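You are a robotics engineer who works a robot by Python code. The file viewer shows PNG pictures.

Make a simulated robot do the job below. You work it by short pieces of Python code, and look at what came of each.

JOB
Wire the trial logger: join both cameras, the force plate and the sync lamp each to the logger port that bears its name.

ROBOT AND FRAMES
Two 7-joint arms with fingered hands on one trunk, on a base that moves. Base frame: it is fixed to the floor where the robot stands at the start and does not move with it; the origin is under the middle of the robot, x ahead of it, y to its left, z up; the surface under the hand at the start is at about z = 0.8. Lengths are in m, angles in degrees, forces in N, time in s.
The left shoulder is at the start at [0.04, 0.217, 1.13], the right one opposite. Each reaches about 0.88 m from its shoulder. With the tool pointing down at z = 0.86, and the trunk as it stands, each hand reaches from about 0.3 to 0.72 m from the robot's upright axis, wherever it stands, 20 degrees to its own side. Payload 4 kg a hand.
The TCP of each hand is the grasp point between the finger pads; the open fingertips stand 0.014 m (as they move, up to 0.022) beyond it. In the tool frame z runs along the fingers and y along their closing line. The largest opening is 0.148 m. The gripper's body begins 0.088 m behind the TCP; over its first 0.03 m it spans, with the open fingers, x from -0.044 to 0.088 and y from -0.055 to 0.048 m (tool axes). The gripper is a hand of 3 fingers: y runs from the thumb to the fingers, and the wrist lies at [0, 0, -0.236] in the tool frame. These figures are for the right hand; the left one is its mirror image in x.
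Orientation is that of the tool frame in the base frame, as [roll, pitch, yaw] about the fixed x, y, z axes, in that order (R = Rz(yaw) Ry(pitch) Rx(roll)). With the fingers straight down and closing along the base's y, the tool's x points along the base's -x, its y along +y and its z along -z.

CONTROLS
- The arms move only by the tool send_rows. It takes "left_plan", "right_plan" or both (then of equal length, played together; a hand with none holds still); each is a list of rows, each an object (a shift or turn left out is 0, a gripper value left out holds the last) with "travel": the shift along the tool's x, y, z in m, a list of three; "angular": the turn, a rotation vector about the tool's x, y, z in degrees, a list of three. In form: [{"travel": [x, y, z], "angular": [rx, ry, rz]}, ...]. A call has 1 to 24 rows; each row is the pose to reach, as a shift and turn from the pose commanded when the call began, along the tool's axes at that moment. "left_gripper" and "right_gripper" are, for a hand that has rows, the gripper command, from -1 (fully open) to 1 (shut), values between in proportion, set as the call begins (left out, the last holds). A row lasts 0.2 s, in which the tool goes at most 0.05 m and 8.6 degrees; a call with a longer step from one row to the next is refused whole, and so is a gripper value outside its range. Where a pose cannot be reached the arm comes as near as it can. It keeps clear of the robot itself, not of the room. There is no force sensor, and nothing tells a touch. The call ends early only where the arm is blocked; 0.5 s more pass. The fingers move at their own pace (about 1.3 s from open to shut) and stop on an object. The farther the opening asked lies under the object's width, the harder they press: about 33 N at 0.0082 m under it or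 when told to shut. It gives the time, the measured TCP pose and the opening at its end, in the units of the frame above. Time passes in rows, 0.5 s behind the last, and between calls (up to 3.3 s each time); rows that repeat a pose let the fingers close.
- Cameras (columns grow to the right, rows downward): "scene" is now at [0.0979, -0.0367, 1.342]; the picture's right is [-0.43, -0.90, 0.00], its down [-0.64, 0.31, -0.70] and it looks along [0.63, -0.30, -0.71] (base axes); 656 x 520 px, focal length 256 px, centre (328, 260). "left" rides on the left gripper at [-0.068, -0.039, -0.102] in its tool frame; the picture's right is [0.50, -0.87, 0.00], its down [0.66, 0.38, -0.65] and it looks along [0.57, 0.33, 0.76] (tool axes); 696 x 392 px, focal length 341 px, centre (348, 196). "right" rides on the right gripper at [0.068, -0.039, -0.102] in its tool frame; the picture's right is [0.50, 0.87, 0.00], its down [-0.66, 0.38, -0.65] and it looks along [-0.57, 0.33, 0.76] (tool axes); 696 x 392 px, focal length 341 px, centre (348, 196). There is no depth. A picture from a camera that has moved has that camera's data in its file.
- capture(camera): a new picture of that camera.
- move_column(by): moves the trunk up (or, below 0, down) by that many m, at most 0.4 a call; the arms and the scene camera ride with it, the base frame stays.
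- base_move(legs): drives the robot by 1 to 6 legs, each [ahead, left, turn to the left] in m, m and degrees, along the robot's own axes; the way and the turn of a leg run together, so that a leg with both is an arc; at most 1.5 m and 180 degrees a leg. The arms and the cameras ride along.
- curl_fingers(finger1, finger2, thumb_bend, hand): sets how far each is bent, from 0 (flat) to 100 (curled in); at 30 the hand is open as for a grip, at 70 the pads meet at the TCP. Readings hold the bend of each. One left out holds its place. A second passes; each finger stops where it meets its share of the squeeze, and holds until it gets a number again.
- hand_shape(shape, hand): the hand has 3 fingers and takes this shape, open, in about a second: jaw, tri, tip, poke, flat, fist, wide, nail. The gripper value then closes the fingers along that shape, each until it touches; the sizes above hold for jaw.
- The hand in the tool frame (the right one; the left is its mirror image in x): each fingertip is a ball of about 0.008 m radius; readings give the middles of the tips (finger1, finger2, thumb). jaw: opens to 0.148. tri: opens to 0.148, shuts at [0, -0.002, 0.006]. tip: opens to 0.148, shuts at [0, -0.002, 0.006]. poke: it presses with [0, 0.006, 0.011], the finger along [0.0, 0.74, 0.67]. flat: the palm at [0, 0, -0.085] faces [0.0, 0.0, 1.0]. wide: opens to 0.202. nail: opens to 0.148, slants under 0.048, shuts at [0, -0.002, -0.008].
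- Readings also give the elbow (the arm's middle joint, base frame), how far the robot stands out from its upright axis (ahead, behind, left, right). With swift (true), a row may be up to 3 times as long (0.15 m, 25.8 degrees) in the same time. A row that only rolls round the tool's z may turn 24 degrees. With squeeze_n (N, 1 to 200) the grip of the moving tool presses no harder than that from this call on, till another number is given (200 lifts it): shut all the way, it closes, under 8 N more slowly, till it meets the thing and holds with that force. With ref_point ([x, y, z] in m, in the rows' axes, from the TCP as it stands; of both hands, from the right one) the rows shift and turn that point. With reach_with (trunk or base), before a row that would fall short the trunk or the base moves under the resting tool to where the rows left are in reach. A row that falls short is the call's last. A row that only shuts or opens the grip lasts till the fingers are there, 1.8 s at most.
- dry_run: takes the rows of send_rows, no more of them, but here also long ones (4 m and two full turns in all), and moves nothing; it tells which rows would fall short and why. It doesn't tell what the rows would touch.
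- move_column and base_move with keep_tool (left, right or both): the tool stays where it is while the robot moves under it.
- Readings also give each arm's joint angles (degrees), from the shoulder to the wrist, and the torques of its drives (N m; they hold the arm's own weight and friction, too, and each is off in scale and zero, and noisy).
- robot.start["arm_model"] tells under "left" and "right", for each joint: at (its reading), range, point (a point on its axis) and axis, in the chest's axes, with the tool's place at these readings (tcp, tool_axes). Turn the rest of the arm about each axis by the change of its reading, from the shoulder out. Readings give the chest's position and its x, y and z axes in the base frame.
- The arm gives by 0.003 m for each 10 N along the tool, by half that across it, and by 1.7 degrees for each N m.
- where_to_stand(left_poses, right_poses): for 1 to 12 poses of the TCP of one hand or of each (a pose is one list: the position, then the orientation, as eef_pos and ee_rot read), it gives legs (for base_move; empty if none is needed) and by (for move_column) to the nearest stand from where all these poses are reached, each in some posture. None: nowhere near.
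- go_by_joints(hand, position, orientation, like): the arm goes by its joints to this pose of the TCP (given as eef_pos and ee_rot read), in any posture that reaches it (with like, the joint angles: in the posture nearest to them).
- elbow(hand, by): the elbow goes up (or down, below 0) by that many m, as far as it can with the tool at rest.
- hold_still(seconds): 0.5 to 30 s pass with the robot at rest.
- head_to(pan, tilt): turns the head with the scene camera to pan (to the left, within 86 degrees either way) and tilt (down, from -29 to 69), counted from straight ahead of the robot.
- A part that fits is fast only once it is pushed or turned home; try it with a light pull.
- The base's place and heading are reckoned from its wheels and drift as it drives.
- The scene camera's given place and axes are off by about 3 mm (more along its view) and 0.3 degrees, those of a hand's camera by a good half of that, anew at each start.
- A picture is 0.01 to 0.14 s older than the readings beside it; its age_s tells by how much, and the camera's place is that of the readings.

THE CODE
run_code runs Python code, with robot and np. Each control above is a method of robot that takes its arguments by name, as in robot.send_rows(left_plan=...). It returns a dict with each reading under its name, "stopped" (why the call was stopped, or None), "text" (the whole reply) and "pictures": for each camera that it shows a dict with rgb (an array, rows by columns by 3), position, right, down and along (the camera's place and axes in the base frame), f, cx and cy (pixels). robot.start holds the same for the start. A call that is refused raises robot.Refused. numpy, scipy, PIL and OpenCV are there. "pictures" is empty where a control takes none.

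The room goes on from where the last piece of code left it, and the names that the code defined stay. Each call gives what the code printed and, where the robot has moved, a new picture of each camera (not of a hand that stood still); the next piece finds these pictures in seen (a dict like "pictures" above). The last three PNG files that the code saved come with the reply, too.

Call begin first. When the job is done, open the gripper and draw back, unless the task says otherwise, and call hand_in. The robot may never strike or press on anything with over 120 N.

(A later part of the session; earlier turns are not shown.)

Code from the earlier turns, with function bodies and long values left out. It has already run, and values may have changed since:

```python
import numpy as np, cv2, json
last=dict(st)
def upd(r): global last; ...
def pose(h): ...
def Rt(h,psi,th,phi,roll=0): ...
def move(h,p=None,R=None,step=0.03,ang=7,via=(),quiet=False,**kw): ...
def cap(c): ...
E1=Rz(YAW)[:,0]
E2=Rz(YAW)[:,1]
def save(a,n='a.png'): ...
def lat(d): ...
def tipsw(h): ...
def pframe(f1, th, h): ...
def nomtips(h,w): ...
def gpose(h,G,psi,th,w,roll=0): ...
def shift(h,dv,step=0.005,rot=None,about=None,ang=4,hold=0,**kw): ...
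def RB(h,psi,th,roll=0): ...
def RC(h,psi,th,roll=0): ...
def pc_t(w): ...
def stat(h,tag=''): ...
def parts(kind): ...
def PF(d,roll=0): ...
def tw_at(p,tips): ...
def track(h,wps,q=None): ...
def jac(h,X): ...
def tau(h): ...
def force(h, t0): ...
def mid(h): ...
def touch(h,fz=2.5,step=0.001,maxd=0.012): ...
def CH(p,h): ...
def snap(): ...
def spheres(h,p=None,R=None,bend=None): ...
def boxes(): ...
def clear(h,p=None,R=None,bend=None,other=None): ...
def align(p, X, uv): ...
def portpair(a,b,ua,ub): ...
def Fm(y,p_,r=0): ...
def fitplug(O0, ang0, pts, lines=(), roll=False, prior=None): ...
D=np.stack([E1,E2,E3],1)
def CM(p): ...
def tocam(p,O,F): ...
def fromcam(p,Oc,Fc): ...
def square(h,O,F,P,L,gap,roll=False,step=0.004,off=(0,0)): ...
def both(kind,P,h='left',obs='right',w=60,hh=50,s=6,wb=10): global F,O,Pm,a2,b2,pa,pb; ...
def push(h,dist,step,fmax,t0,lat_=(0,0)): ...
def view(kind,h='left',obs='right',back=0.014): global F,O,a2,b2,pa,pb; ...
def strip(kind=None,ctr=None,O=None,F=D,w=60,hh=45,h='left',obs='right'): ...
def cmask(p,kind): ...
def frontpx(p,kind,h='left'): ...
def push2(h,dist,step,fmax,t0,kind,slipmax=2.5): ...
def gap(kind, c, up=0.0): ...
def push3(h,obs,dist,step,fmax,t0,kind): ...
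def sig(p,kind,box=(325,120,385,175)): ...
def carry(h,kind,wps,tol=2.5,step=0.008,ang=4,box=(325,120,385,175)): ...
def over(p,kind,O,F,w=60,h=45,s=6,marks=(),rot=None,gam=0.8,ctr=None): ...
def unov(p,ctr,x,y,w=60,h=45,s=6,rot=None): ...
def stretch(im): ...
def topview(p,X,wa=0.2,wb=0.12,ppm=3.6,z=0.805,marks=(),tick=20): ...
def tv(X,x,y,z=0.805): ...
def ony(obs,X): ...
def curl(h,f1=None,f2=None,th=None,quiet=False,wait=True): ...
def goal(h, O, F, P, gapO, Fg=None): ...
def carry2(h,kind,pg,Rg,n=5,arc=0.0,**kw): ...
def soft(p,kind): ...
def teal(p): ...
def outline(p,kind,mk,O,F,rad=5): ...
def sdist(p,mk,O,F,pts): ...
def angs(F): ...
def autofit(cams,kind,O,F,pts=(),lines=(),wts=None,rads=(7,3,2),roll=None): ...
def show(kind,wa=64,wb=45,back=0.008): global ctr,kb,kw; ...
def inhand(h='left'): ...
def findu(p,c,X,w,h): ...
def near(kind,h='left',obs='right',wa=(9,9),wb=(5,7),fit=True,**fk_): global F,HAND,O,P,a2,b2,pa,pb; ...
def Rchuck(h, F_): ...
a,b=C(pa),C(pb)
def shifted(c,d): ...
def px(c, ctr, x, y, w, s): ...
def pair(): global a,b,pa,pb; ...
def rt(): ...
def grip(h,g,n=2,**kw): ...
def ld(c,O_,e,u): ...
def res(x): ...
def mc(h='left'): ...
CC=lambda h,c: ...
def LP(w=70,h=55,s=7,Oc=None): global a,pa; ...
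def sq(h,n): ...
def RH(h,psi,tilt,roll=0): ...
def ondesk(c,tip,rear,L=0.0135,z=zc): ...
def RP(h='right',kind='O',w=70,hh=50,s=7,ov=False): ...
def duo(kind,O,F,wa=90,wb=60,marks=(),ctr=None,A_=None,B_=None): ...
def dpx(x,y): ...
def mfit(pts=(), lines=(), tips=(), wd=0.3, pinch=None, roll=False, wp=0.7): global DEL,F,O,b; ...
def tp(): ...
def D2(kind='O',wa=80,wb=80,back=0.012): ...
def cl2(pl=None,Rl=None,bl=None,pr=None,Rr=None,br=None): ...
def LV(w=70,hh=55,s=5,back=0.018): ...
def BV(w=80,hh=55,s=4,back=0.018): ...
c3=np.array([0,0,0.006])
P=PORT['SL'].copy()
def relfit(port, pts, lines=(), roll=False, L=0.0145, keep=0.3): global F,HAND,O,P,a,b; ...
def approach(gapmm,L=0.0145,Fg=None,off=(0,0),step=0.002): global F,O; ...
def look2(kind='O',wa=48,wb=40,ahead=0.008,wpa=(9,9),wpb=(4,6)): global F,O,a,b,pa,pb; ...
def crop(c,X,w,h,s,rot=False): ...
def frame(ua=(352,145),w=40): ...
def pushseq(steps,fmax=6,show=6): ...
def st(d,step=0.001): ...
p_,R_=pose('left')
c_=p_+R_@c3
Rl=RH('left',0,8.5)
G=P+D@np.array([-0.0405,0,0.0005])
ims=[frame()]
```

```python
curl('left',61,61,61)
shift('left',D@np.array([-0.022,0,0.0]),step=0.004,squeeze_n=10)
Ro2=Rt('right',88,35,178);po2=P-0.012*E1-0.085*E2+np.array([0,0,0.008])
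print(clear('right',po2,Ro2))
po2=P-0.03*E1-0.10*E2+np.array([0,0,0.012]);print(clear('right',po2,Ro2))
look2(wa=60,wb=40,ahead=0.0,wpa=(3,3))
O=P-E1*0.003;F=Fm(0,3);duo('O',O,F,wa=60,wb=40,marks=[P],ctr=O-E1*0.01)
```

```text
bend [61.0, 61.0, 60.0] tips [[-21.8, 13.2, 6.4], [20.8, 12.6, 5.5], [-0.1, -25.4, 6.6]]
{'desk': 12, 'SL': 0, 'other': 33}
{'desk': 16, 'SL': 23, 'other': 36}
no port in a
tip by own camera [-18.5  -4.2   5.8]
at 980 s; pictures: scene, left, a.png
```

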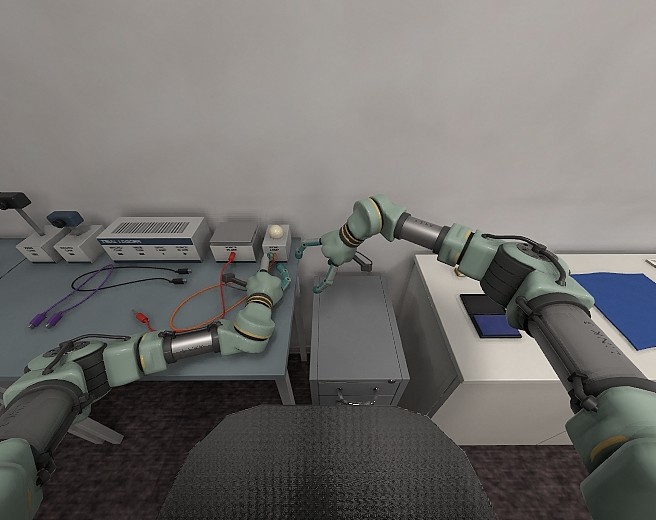

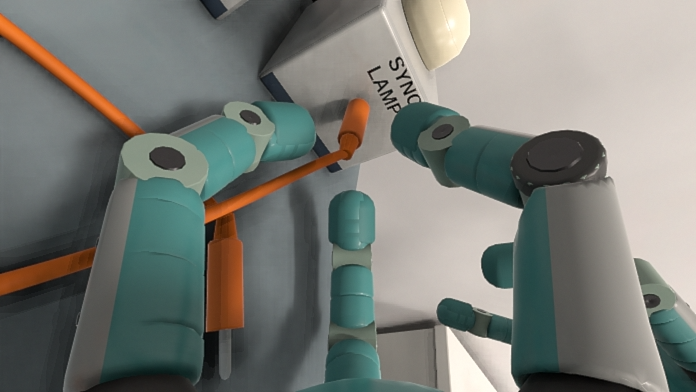

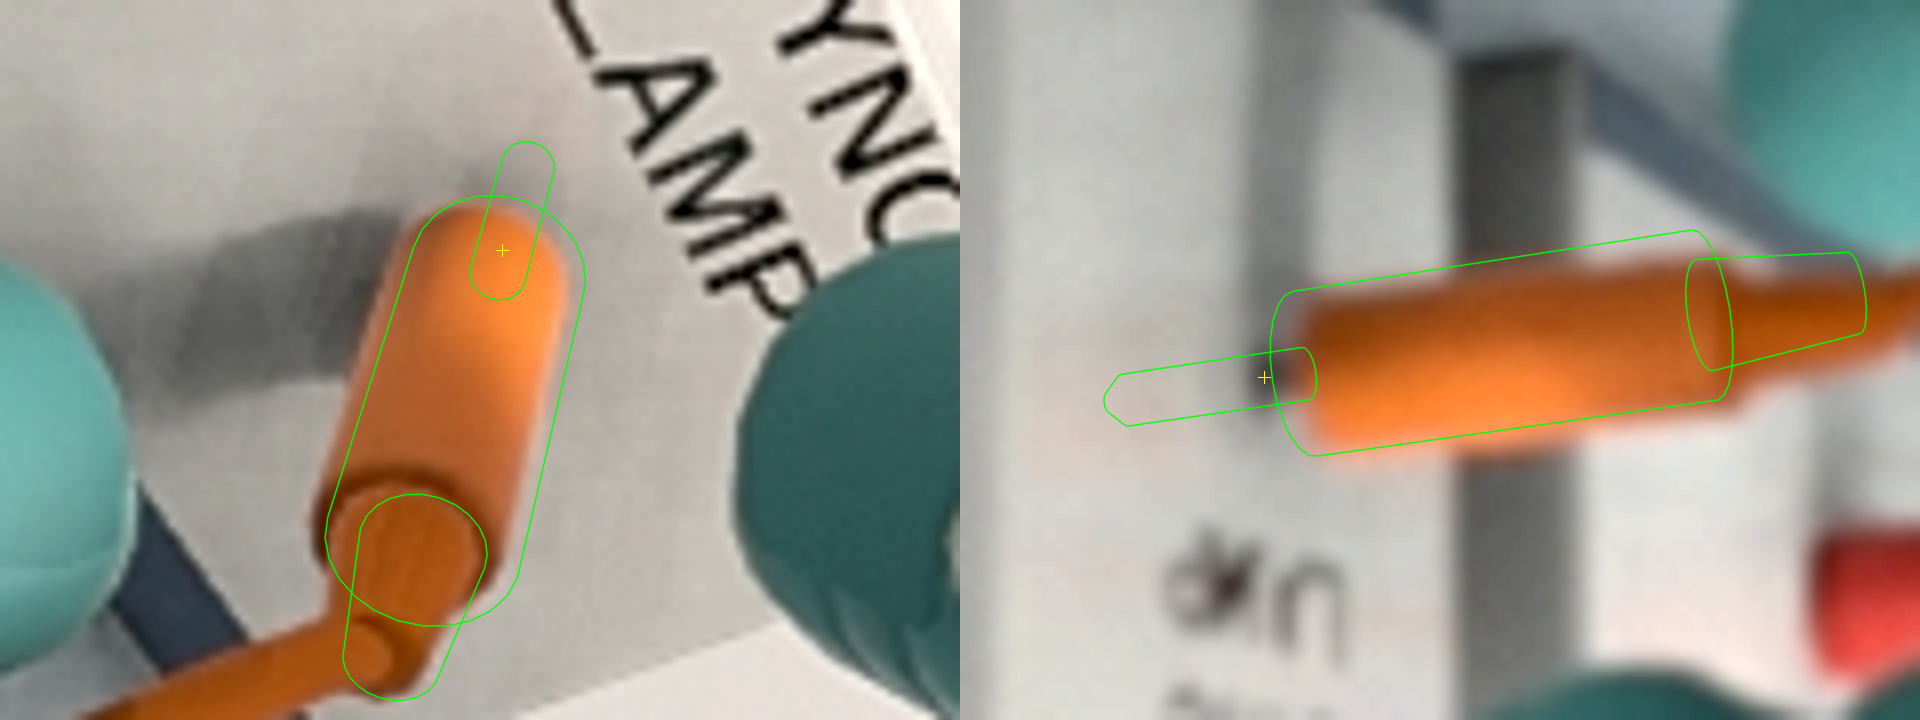

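```python
Rl=RH('left',0,10);G=P+D@np.array([-0.064,0,0.001])
move('left',G-Rl@c3,Rl,step=0.004,squeeze_n=33)
curl('left',71.5,71.5,71.5);upd(robot.hold_still(seconds=1.0));print(last['left_fingertips'])
ims=[frame()]
def frame(ua=(352,145),w=50):
    l=cap('left')['rgb'];r=dict(b);r['rgb']=cap('right')['rgb']
    A=cv2.resize(l[ua[1]-55:ua[1]+40,ua[0]-w:ua[0]+w],None,fx=4,fy=4,interpolation=cv2.INTER_CUBIC)
    B=crop(r,P-E1*0.028,w,25,4,True);B=np.clip(B*1.35,0,255).astype(np.uint8)
    return np.vstack([A,B])
ims=[frame()];st((3,0,0));t0=tau('left');st((3,0,0));st((2,0,0));save(np.hstack(ims))
```

```text
left at [ 0.593  -0.5757  0.8408] err mm [ 0.5  0.7 -1.4] deg [-0.3  0.  -0.1] q [49.9, 36.9, -82.5, 109.8, -2.3, -85.4, -62.6]
bend [69.0, 69.0, 70.0] tips [[-8.4, 4.4, 5.4], [8.0, 4.9, 5.3], [-1.1, -7.7, 4.5]]
[[-0.0084, 0.0044, 0.0054], [0.008, 0.0049, 0.0053], [-0.0011, -0.0077, 0.0045]]
[[-63.0, 8.1, -3.0], [-63.2, -8.3, -3.4], [-61.8, 0.9, 9.1]] [-3.2  0.9 -1.4]
[[-59.9, 9.6, -3.2], [-60.1, -6.8, -3.6], [-58.7, 2.4, 8.9]] [ 0.2  0.3 -0.9]
[[-57.7, 8.7, -3.9], [-58.0, -7.7, -4.3], [-56.5, 1.4, 8.2]] [ 1.4 -0.  -1.4]
at 987 s; pictures: scene, left, a.png
```

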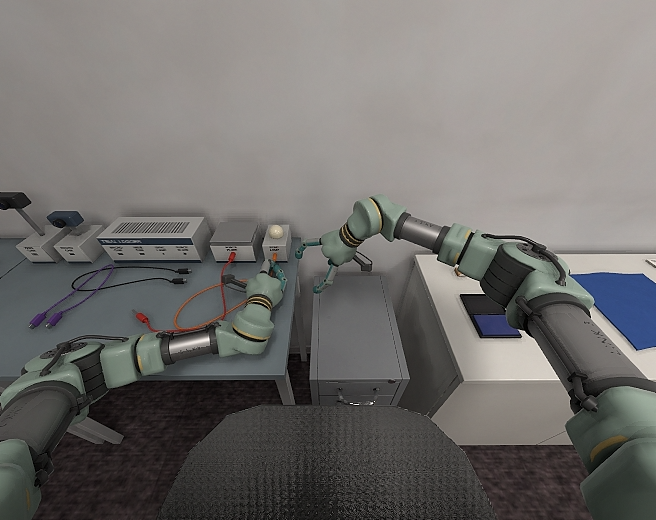

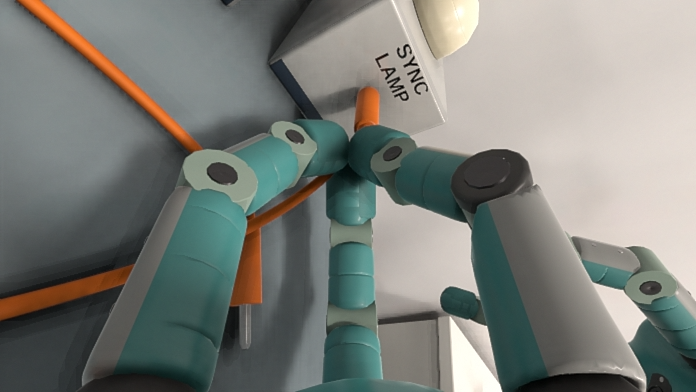

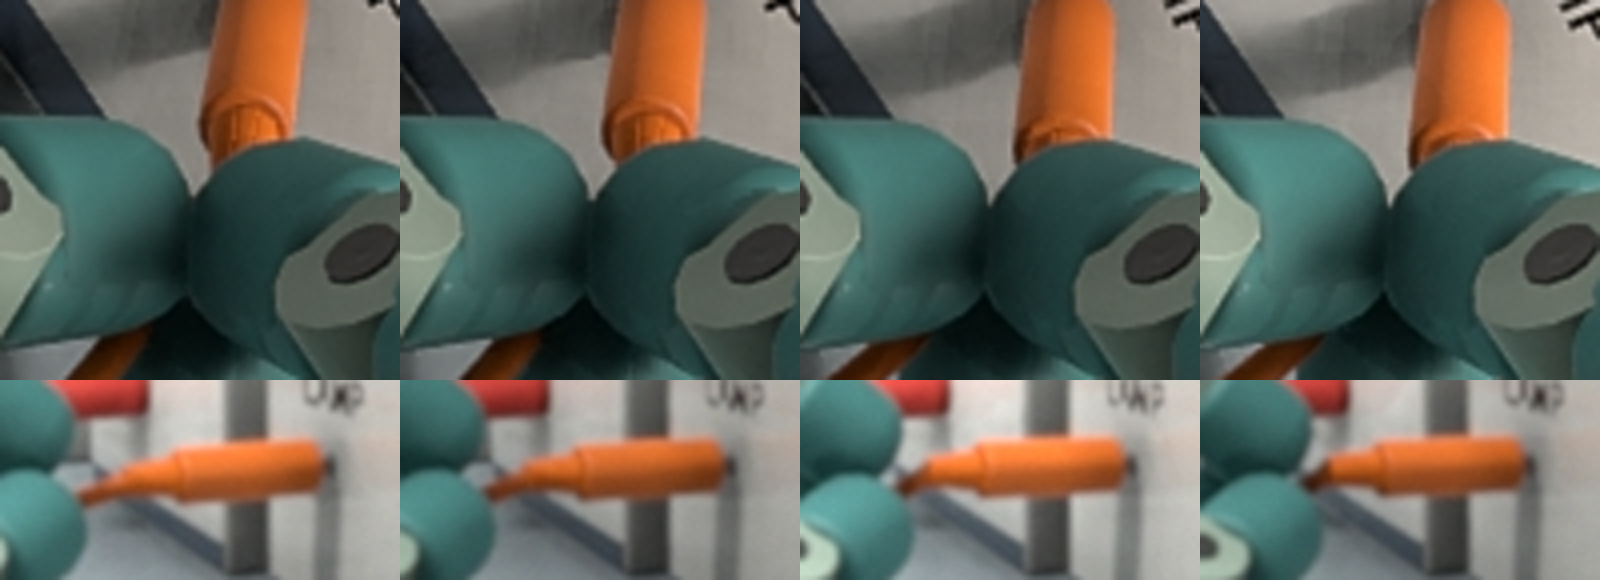

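```python
import inspect
l=cap('left');r=cap('right');s=cap('scene')
save(l['rgb'],'l.png');save(r['rgb'],'r.png');save(frame(),'a.png')
print(np.round((tipsw('left')-P)@D*1e3,1),force('left',t0))
```

```text
[[-57.7   8.7  -3.9]
 [-58.   -7.7  -4.3]
 [-56.5   1.4   8.2]] [ 1.4265 -0.0428 -1.4349]
at 987 s; pictures: l.png, r.png, a.png
```

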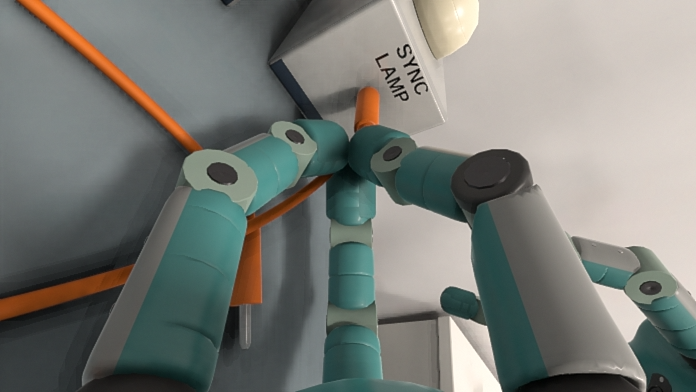

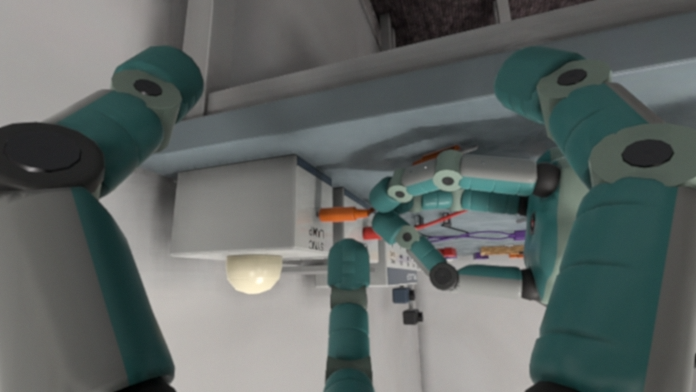

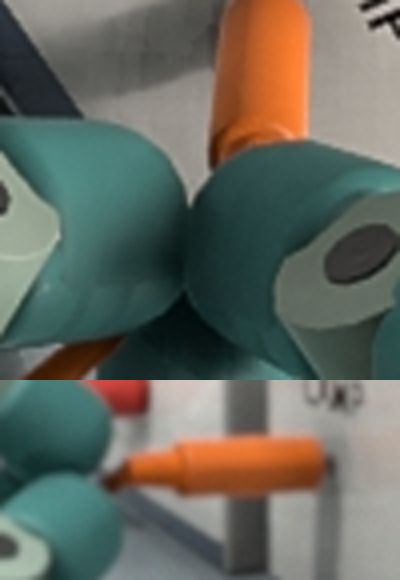

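```python
pushseq([(1.5,0,0)]*4,fmax=12,show=4)
```

```text
ctr [-55.9   1.1   0.6] F [-1.3  0.4 -0.7] [[-8.4, 4.4, 5.4], [8.0, 4.9, 5.3], [-1.1, -7.7, 4.5]]
ctr [-54.8   0.9  -0.2] F [-0.6  0.5 -1.1] [[-8.0, 6.7, 5.5], [6.6, 5.4, 5.9], [-1.1, -7.7, 4.5]]
ctr [-52.2   0.8  -0.3] F [-2.1  0.9 -0.9] [[-8.0, 6.7, 5.5], [6.6, 5.4, 5.9], [0.3, -5.8, 4.7]]
ctr [-51.9   1.2  -0.8] F [-4.5  0.7 -0.7] [[-8.0, 6.7, 5.5], [7.5, 6.1, 5.7], [0.3, -5.8, 4.7]]
at 990 s; pictures: scene, left, a.png
```

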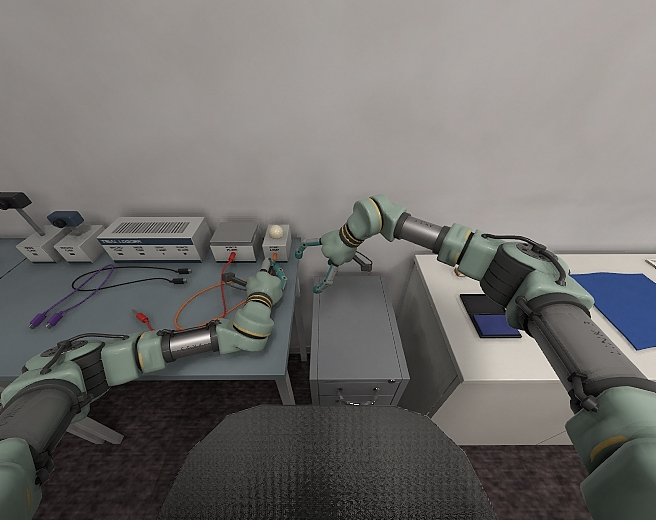

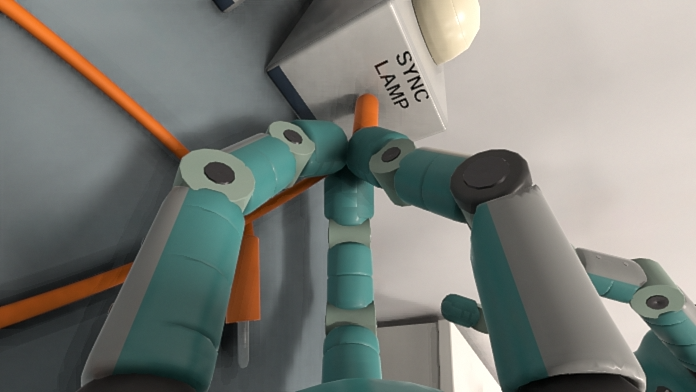

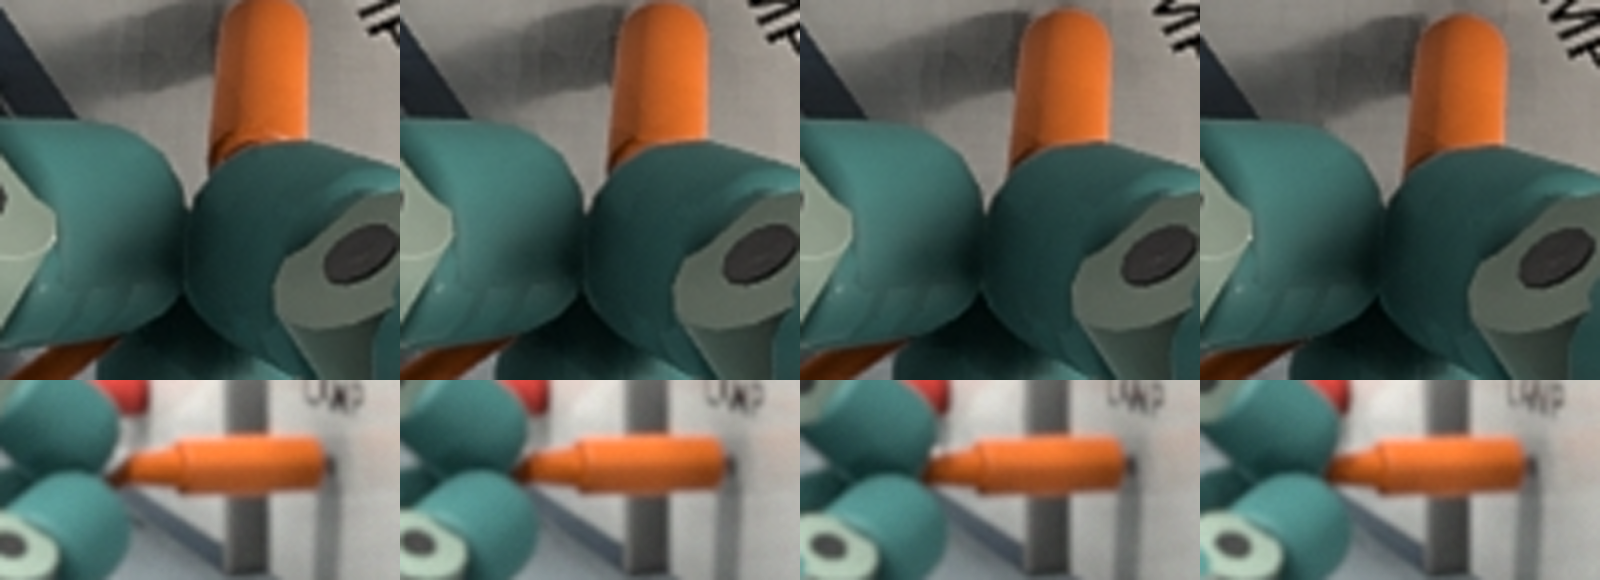

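```python
pushseq([(1.2,0,0)]*4,fmax=16,show=4)
```

```text
ctr [-51.4   1.3  -1.1] F [-2.7  0.3 -0.8] [[-8.0, 6.7, 5.5], [7.5, 6.1, 5.7], [0.3, -5.8, 4.7]]
ctr [-50.4   1.9  -1.2] F [-6.4  0.5 -0. ] [[-9.2, 5.9, 6.9], [7.5, 6.1, 5.7], [0.2, -5.3, 4.6]]
ctr [-50.7  -0.1  -0.4] F [-5.4  0.5 -0.2] [[-8.8, 5.1, 6.1], [6.7, 6.2, 5.4], [0.5, -7.0, 4.8]]
ctr [-48.4   1.5   1.5] F [-1.4 -0.8 -2.1] [[-9.0, 3.7, 6.3], [4.9, 5.6, 4.7], [-0.9, -12.9, 3.1]]
at 994 s; pictures: scene, left, a.png
```

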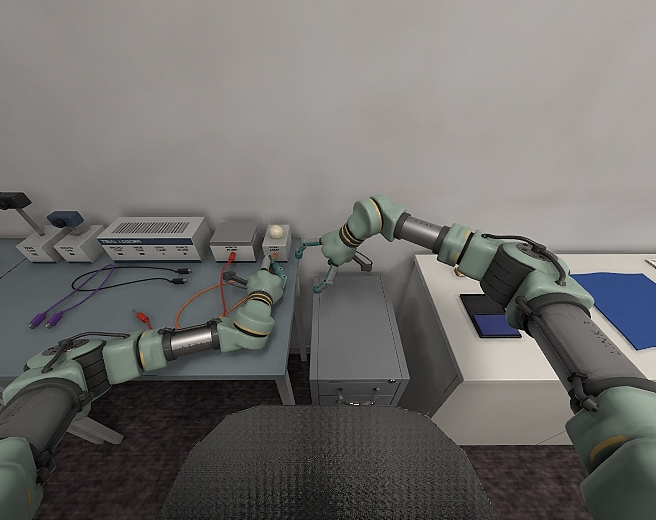

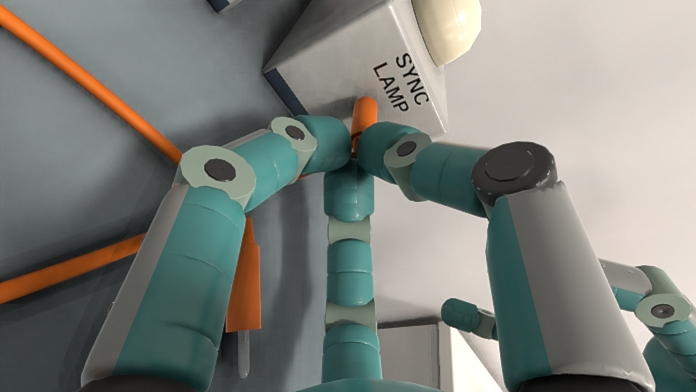

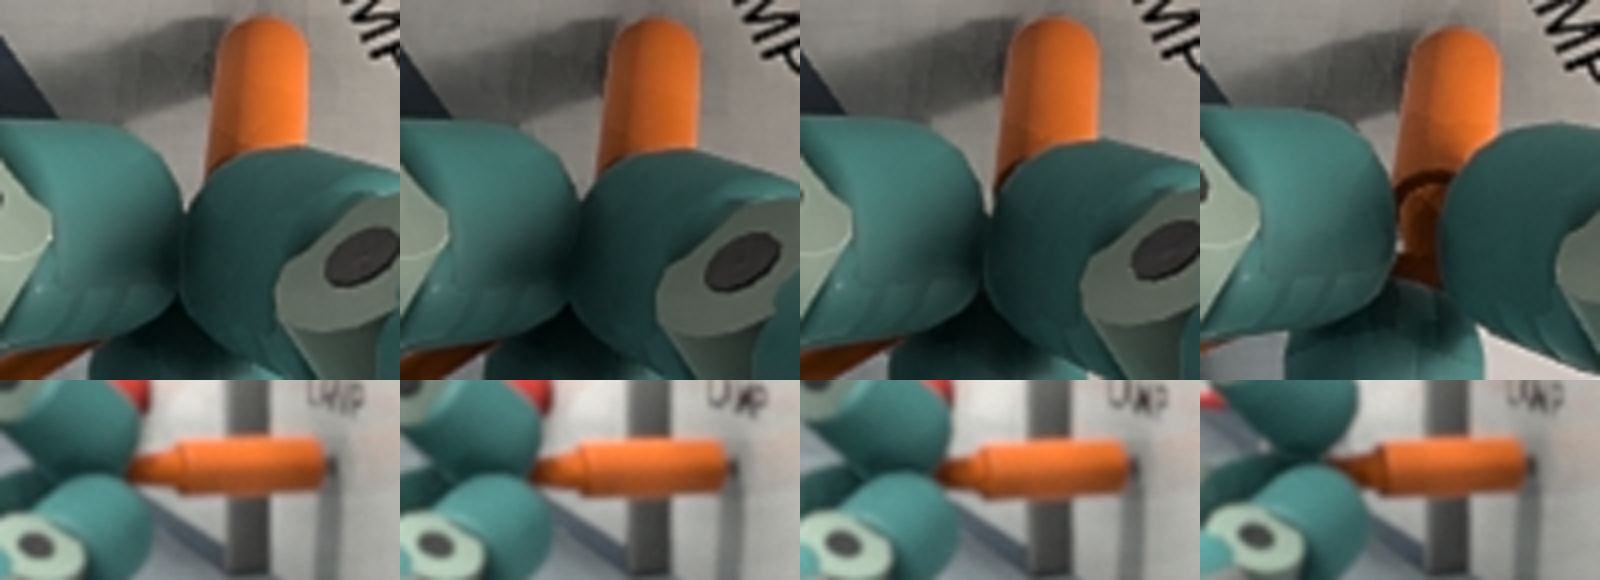

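```python
curl('left',64,64,62)
ims=[]
st((-6,0,0),step=0.002);st((-10,0,4),step=0.003);st((-10,0,20),step=0.005);st((-10,0,30),step=0.008)
save(np.hstack(ims))
```

```text
bend [64.0, 64.0, 62.0] tips [[-17.3, 9.9, 5.9], [16.7, 8.6, 5.2], [0.0, -23.6, 6.0]]
[[-51.2, 15.8, -8.6], [-51.7, -18.2, -7.1], [-45.3, -1.5, 24.4]] [ 4.2 -1.   0.5]
[[-61.1, 16.3, -5.2], [-61.7, -17.7, -3.7], [-55.3, -0.9, 27.8]] [ 4.2 -1.4  0.9]
[[-71.3, 16.9, 15.4], [-71.9, -17.1, 16.9], [-65.5, -0.3, 48.4]] [ 5.3 -1.2  0.8]
[[-81.8, 17.5, 46.9], [-82.4, -16.5, 48.4], [-76.0, 0.2, 79.9]] [ 4.6 -1.1  0.5]
at 1000 s; pictures: scene, left, a.png
```

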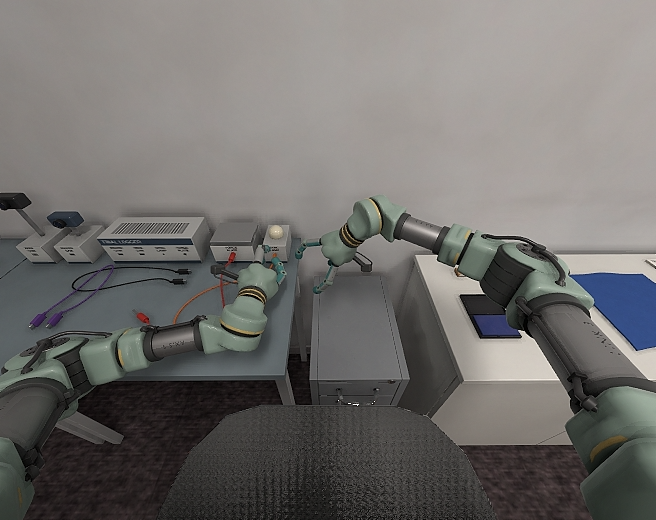

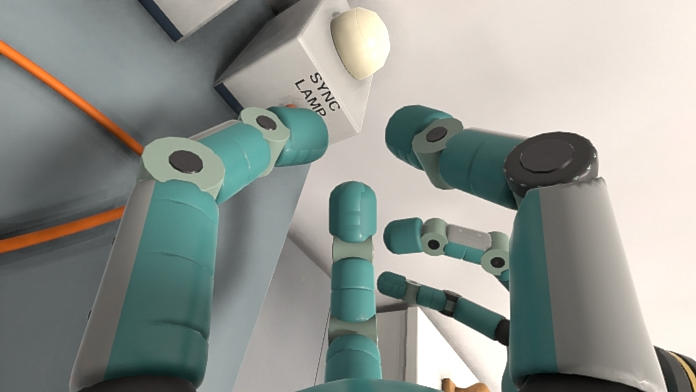

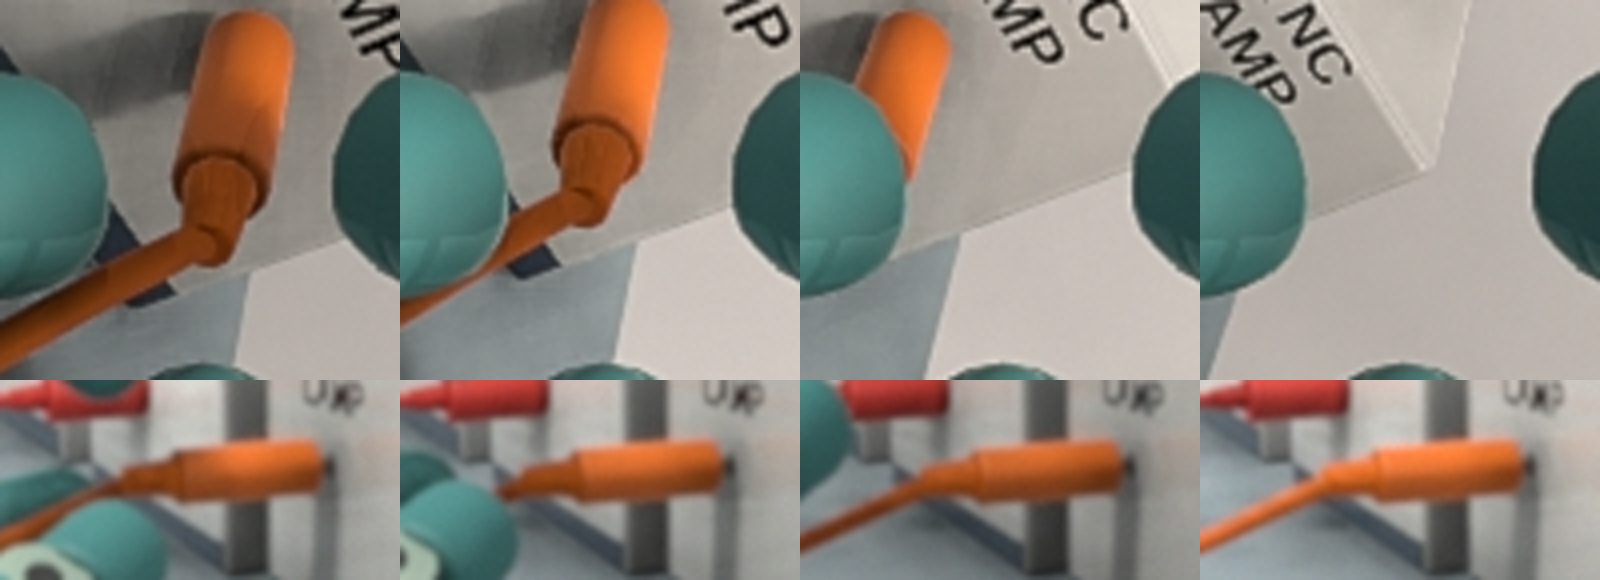

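```python
print(clear('left',bend=(30,30,30)))
shift('left',D@np.array([-0.01,0.03,0.03]),step=0.01)
print(clear('left',bend=(30,30,30)))
print(last['text'][-1500:])
```

```text
{'desk': 44, 'FP': 75, 'other': 18}
{'desk': 73, 'FP': 85, 'other': 34}
time: 1001.4
left_eef_pos: [0.5695, -0.5456, 0.9276]
left_ee_rot: [-99.9, -0.2, -95.4]
left_grip_width: 0.0213
left_shape: fingers
left_bend: [64.0, 64.0, 62.0]
left_fingertips: [[-0.0173, 0.0099, 0.0059], [0.0167, 0.0086, 0.0052], [0.0, -0.0236, 0.006]]
left_joint angles: [53.8, 44.4, -76.8, 125.5, 10.6, -93.4, -67.9]
left_joint torques: [12.75, 3.91, 5.41, 3.01, -0.89, -0.25, -0.07]
left_elbow: [0.2739, -0.2505, 0.9671]
right_eef_pos: [0.578, -0.6997, 0.8521]
right_ee_rot: [159.5, 29.4, -150.6]
right_grip_width: 0.0958
right_shape: fingers
right_bend: [40.0, 45.0, 41.0]
right_fingertips: [[0.0552, 0.0318, 0.0058], [-0.0469, 0.0267, 0.0057], [0.0, -0.0642, 0.0051]]
right_joint angles: [77.5, 18.6, -82.3, 73.6, -108.2, 66.3, 82.0]
right_joint torques: [27.05, -0.3, 7.54, 1.14, 0.13, -0.44, -0.07]
right_elbow: [0.3148, -1.0124, 1.0543]
left joints allow a turn about the tool's z of: [160.0, -200.0]
trunk travel left (down, up): [-0.297, 0.209]
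robot x, y, heading: [-0.0432, -0.6706, -5.4]
stands out: [0.678, 0.276, 0.522, 0.376]
chest position: [-0.0366, -0.6737, 1.1262]
chest axes: [[0.9953, -0.0965, -0.0047], [0.0965, 0.9953, -0.0008], [0.0047, 0.0003, 1.0]]
head pan, tilt: [0.1, 41.9]
at 1001 s; pictures: scene, left
```

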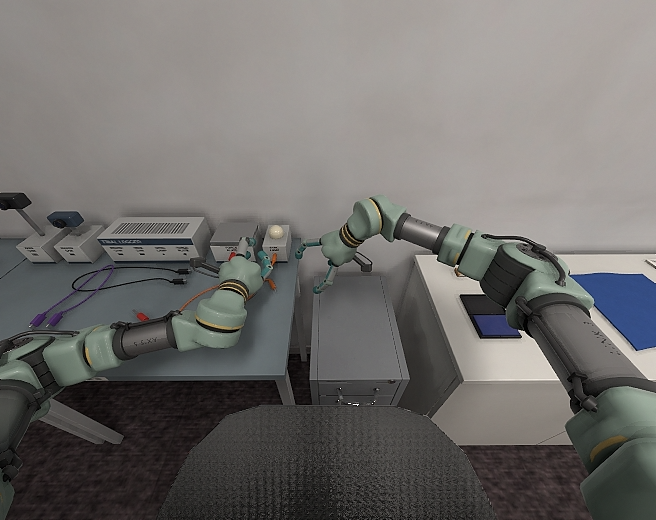

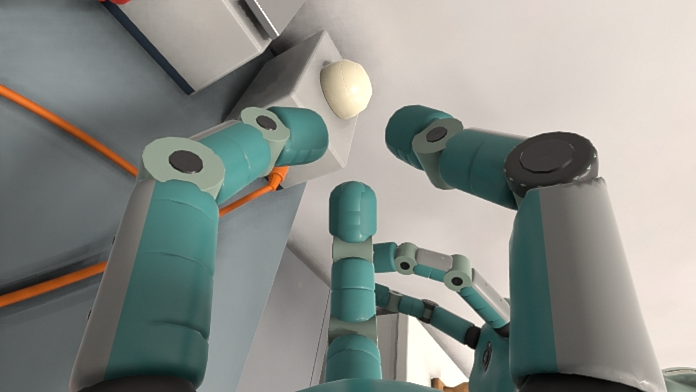

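```python
out=[]
for shp in ['poke','flat','tri']:
    r=upd(robot.hand_shape(shape=shp,hand='left'));r=upd(robot.hold_still(seconds=1.0))
    print(shp,np.round(np.array(r['left_fingertips'])*1e3,1).tolist(),r.get('left_bend'))
    if shp=='tri':
        grip('left',1.0,n=6,squeeze_n=33);r=upd(robot.hold_still(seconds=1.0));print(np.round(np.array(r['left_fingertips'])*1e3,1).tolist(),r.get('left_bend'))
    out.append(np.vstack([cap('left')['rgb'],cap('right')['rgb'][::-1,::-1]]))
save(np.hstack(out))
```

```text
poke [[-15.9, 10.0, -33.1], [16.7, 8.5, -31.3], [-0.8, 0.1, 6.4]] [78.0, 78.0, 90.0]
flat [[-13.1, 13.0, 14.7], [15.3, 7.7, 14.8], [-0.6, 32.7, -10.9]] [60.0, 61.0, 80.0]
tri [[-70.5, 40.6, 5.2], [71.6, 41.5, 6.0], [-0.5, -82.4, 6.4]] [30.0, 30.0, 30.0]
g 1.0 width 0.0 bend [71.0, 71.0, 71.0] tips [[-4.4, 2.8, 6.3], [4.5, 2.4, 5.8], [0.0, -6.4, 4.7]]
[[-4.4, 2.8, 6.3], [4.5, 2.4, 5.8], [0.0, -6.4, 4.7]] [71.0, 71.0, 71.0]
at 1015 s; pictures: scene, left
```

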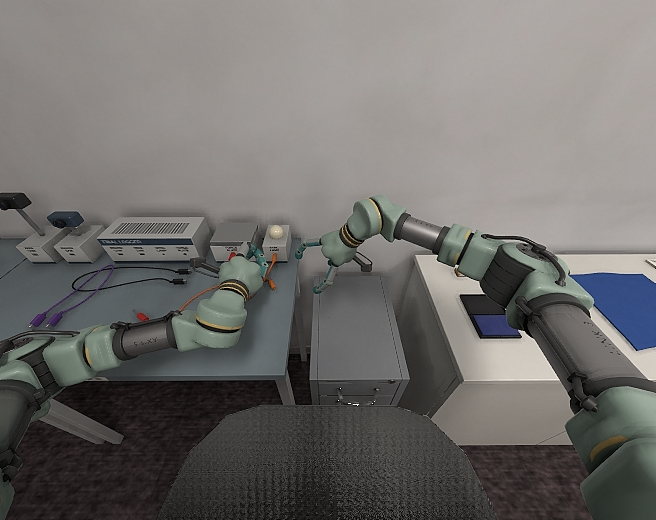

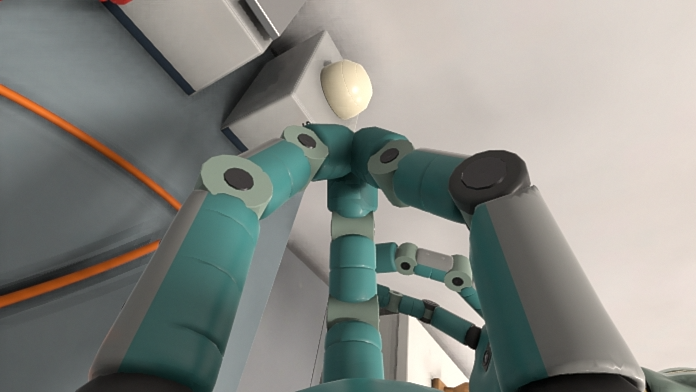

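```python
im=np.hstack(out);print(im.shape);save(cv2.resize(im,None,fx=0.75,fy=0.75,interpolation=cv2.INTER_AREA),'b.png')
```

```text
(784, 2088, 3)
at 1015 s; pictures: b.png
```

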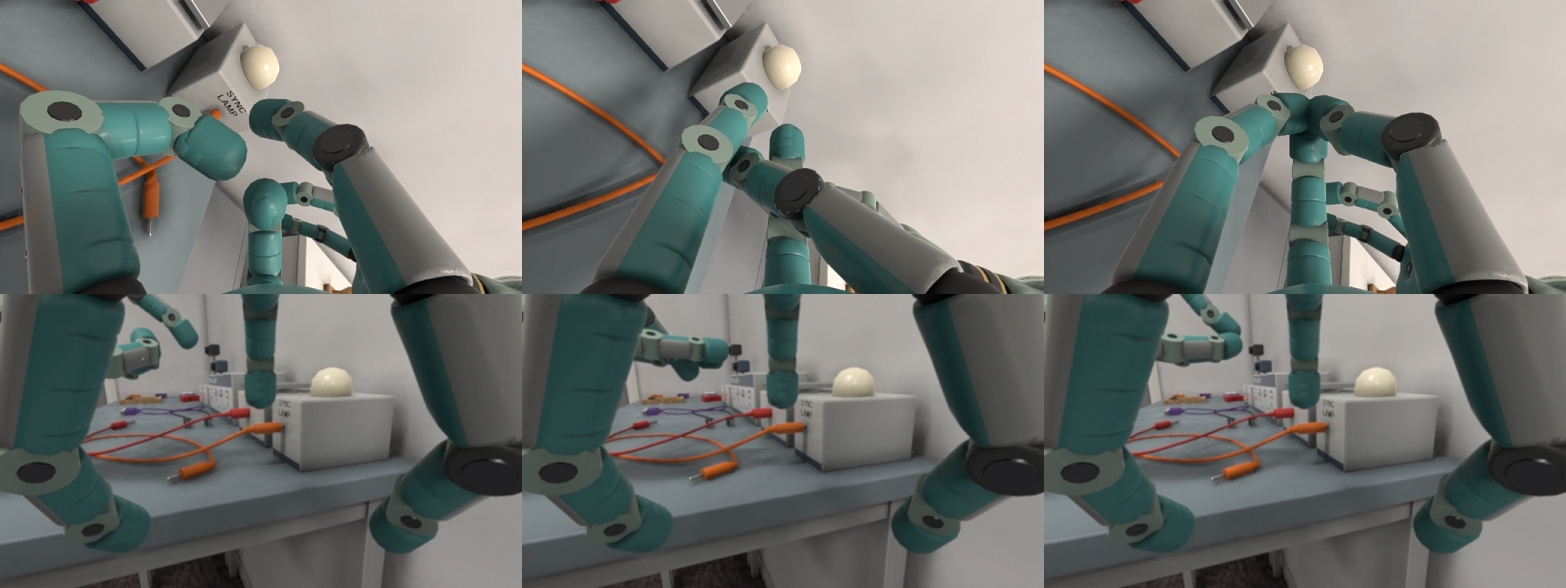

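```python
def knob(h='left'): return tipsw(h).mean(0)
def toknob(d,step=0.01,h='left'):
    shift(h,P+D@np.array(d)*1e-3-knob(h),step=step)
toknob((-85,0.5,25));toknob((-72,0.5,4),step=0.005);toknob((-64,0.5,-1.5),step=0.003)
upd(robot.hold_still(seconds=0.5));t0=tau('left');ims=[frame()]
pushseq([(2,0,0)]*4,fmax=7,show=4)
```

```text
ctr [-62.6   0.3  -2.4] F [-1.9  0.6  0.6] [[-4.4, 2.8, 6.3], [4.5, 2.4, 5.8], [0.0, -6.4, 4.7]]
ctr [-60.1   0.1  -1.5] F [-1.   0.8  0.1] [[-4.4, 2.8, 6.3], [4.5, 2.4, 5.8], [0.0, -6.4, 4.7]]
ctr [-58.4  -0.2  -1.3] F [-2.5  0.9  0.3] [[-4.4, 2.8, 6.3], [4.5, 2.4, 5.8], [0.0, -6.4, 4.7]]
ctr [-56.4   0.6  -2. ] F [-2.   0.5 -0.2] [[-4.4, 2.8, 6.3], [4.5, 2.4, 5.8], [0.0, -6.4, 4.7]]
at 1023 s; pictures: scene, left, a.png
```

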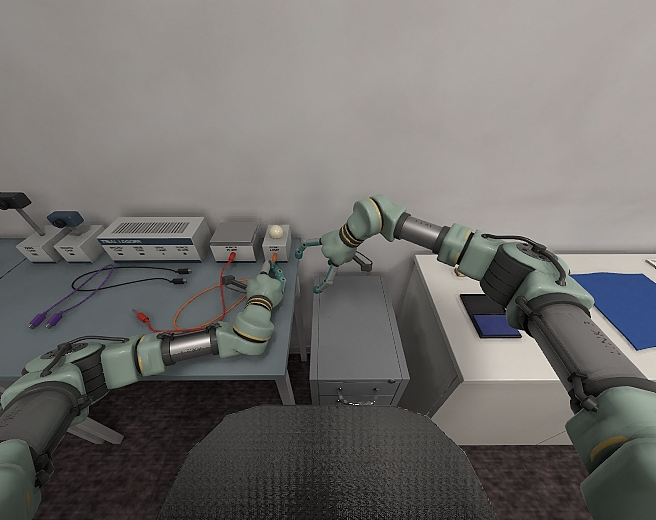

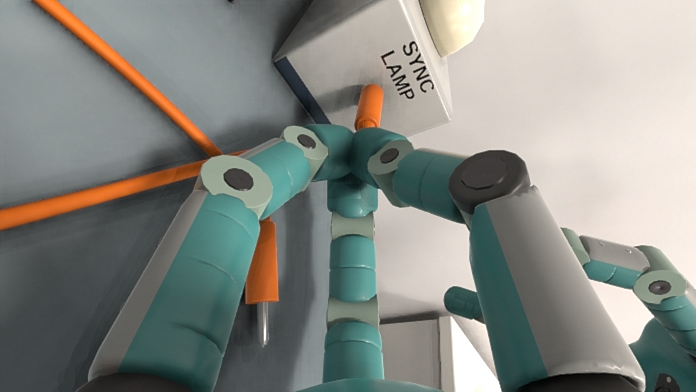

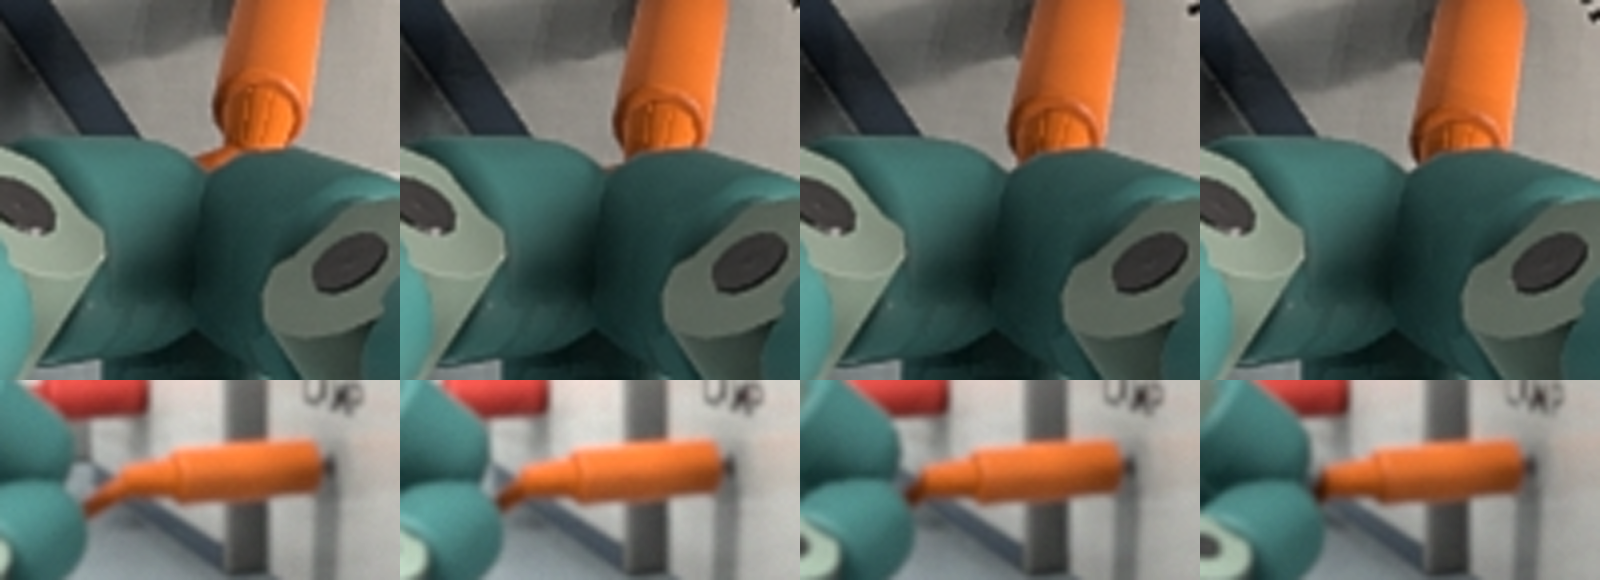

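```python
pushseq([(1.5,0,0.3),(1.5,0,0.5),(1.5,0,0.6),(1.5,0,0.6)],fmax=18,show=4)
```

```text
ctr [-55.7   0.1  -1.8] F [-4.7  1.1  0. ] [[-4.4, 2.8, 6.3], [4.5, 2.4, 5.8], [0.0, -6.4, 4.7]]
ctr [-54.6   1.3  -0.3] F [-6.3  1.7 -0.1] [[-4.4, 2.8, 6.3], [4.5, 2.4, 5.8], [0.0, -6.4, 4.7]]
ctr [-52.1  -0.3  -1.7] F [-5.6  1.9 -0.3] [[-4.4, 2.8, 6.3], [4.5, 2.4, 5.8], [0.0, -6.4, 4.7]]
ctr [-51.4   0.5  -0.9] F [-7.   1.2  0. ] [[-4.4, 2.8, 6.3], [4.5, 2.4, 5.8], [0.0, -6.4, 4.7]]
at 1026 s; pictures: scene, left, a.png
```

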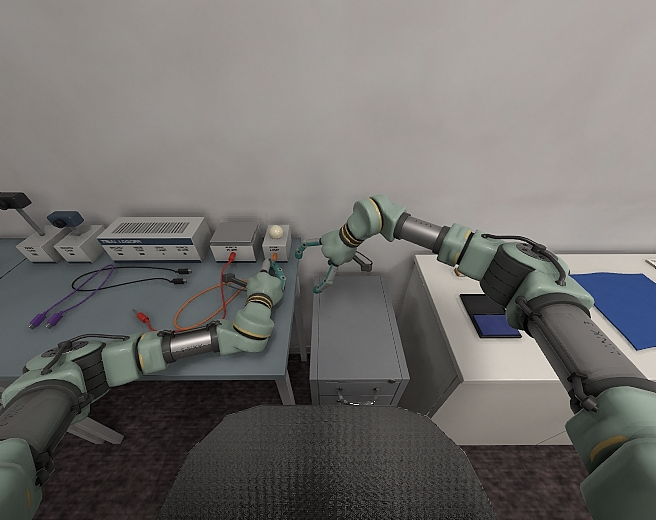

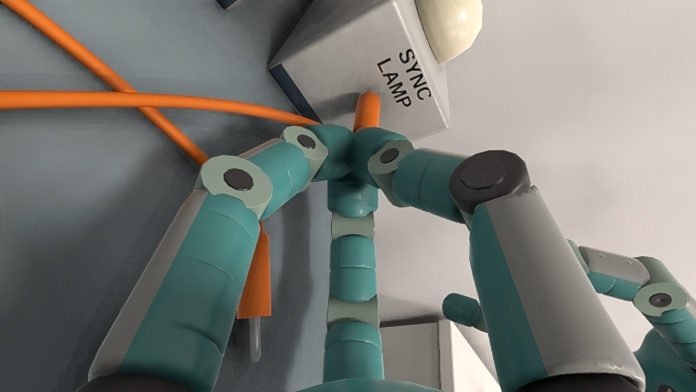

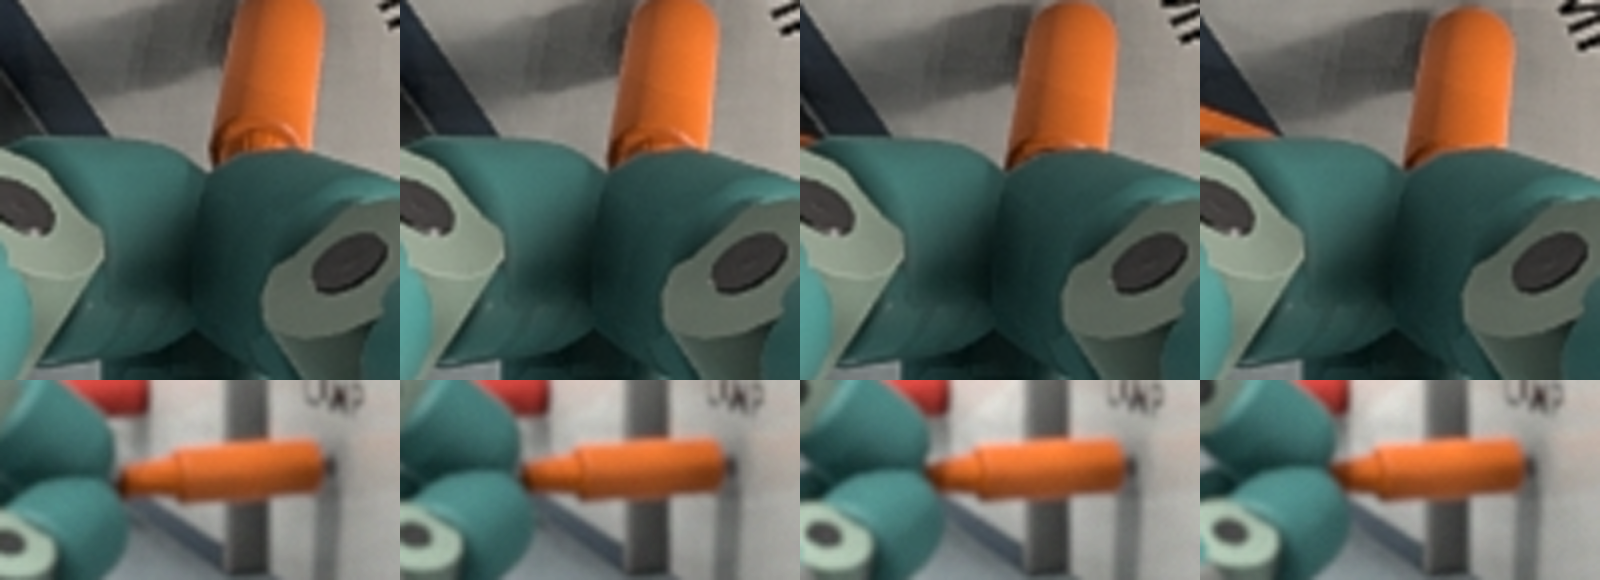

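```python
pushseq([(1.2,0,0)]*4,fmax=20,show=4)
```

```text
ctr [-51.3   0.1  -0.6] F [-8.1  1.7  0. ] [[-4.4, 2.8, 6.3], [4.5, 2.4, 5.8], [0.0, -6.4, 4.7]]
ctr [-51.2   0.2  -0.9] F [-9.9  1.7  0.5] [[-4.4, 2.8, 6.3], [4.5, 2.4, 5.8], [-0.3, -5.4, 4.9]]
ctr [-50.9   0.4  -0.8] F [-11.    1.2   0.1] [[-4.4, 2.8, 6.3], [4.5, 2.4, 5.8], [-0.3, -5.4, 4.9]]
ctr [-51.2  -0.6  -0.4] F [-13.4   1.8   0.7] [[-4.4, 2.8, 6.3], [4.5, 2.4, 5.8], [0.9, -4.8, 3.3]]
at 1028 s; pictures: scene, a.png
```

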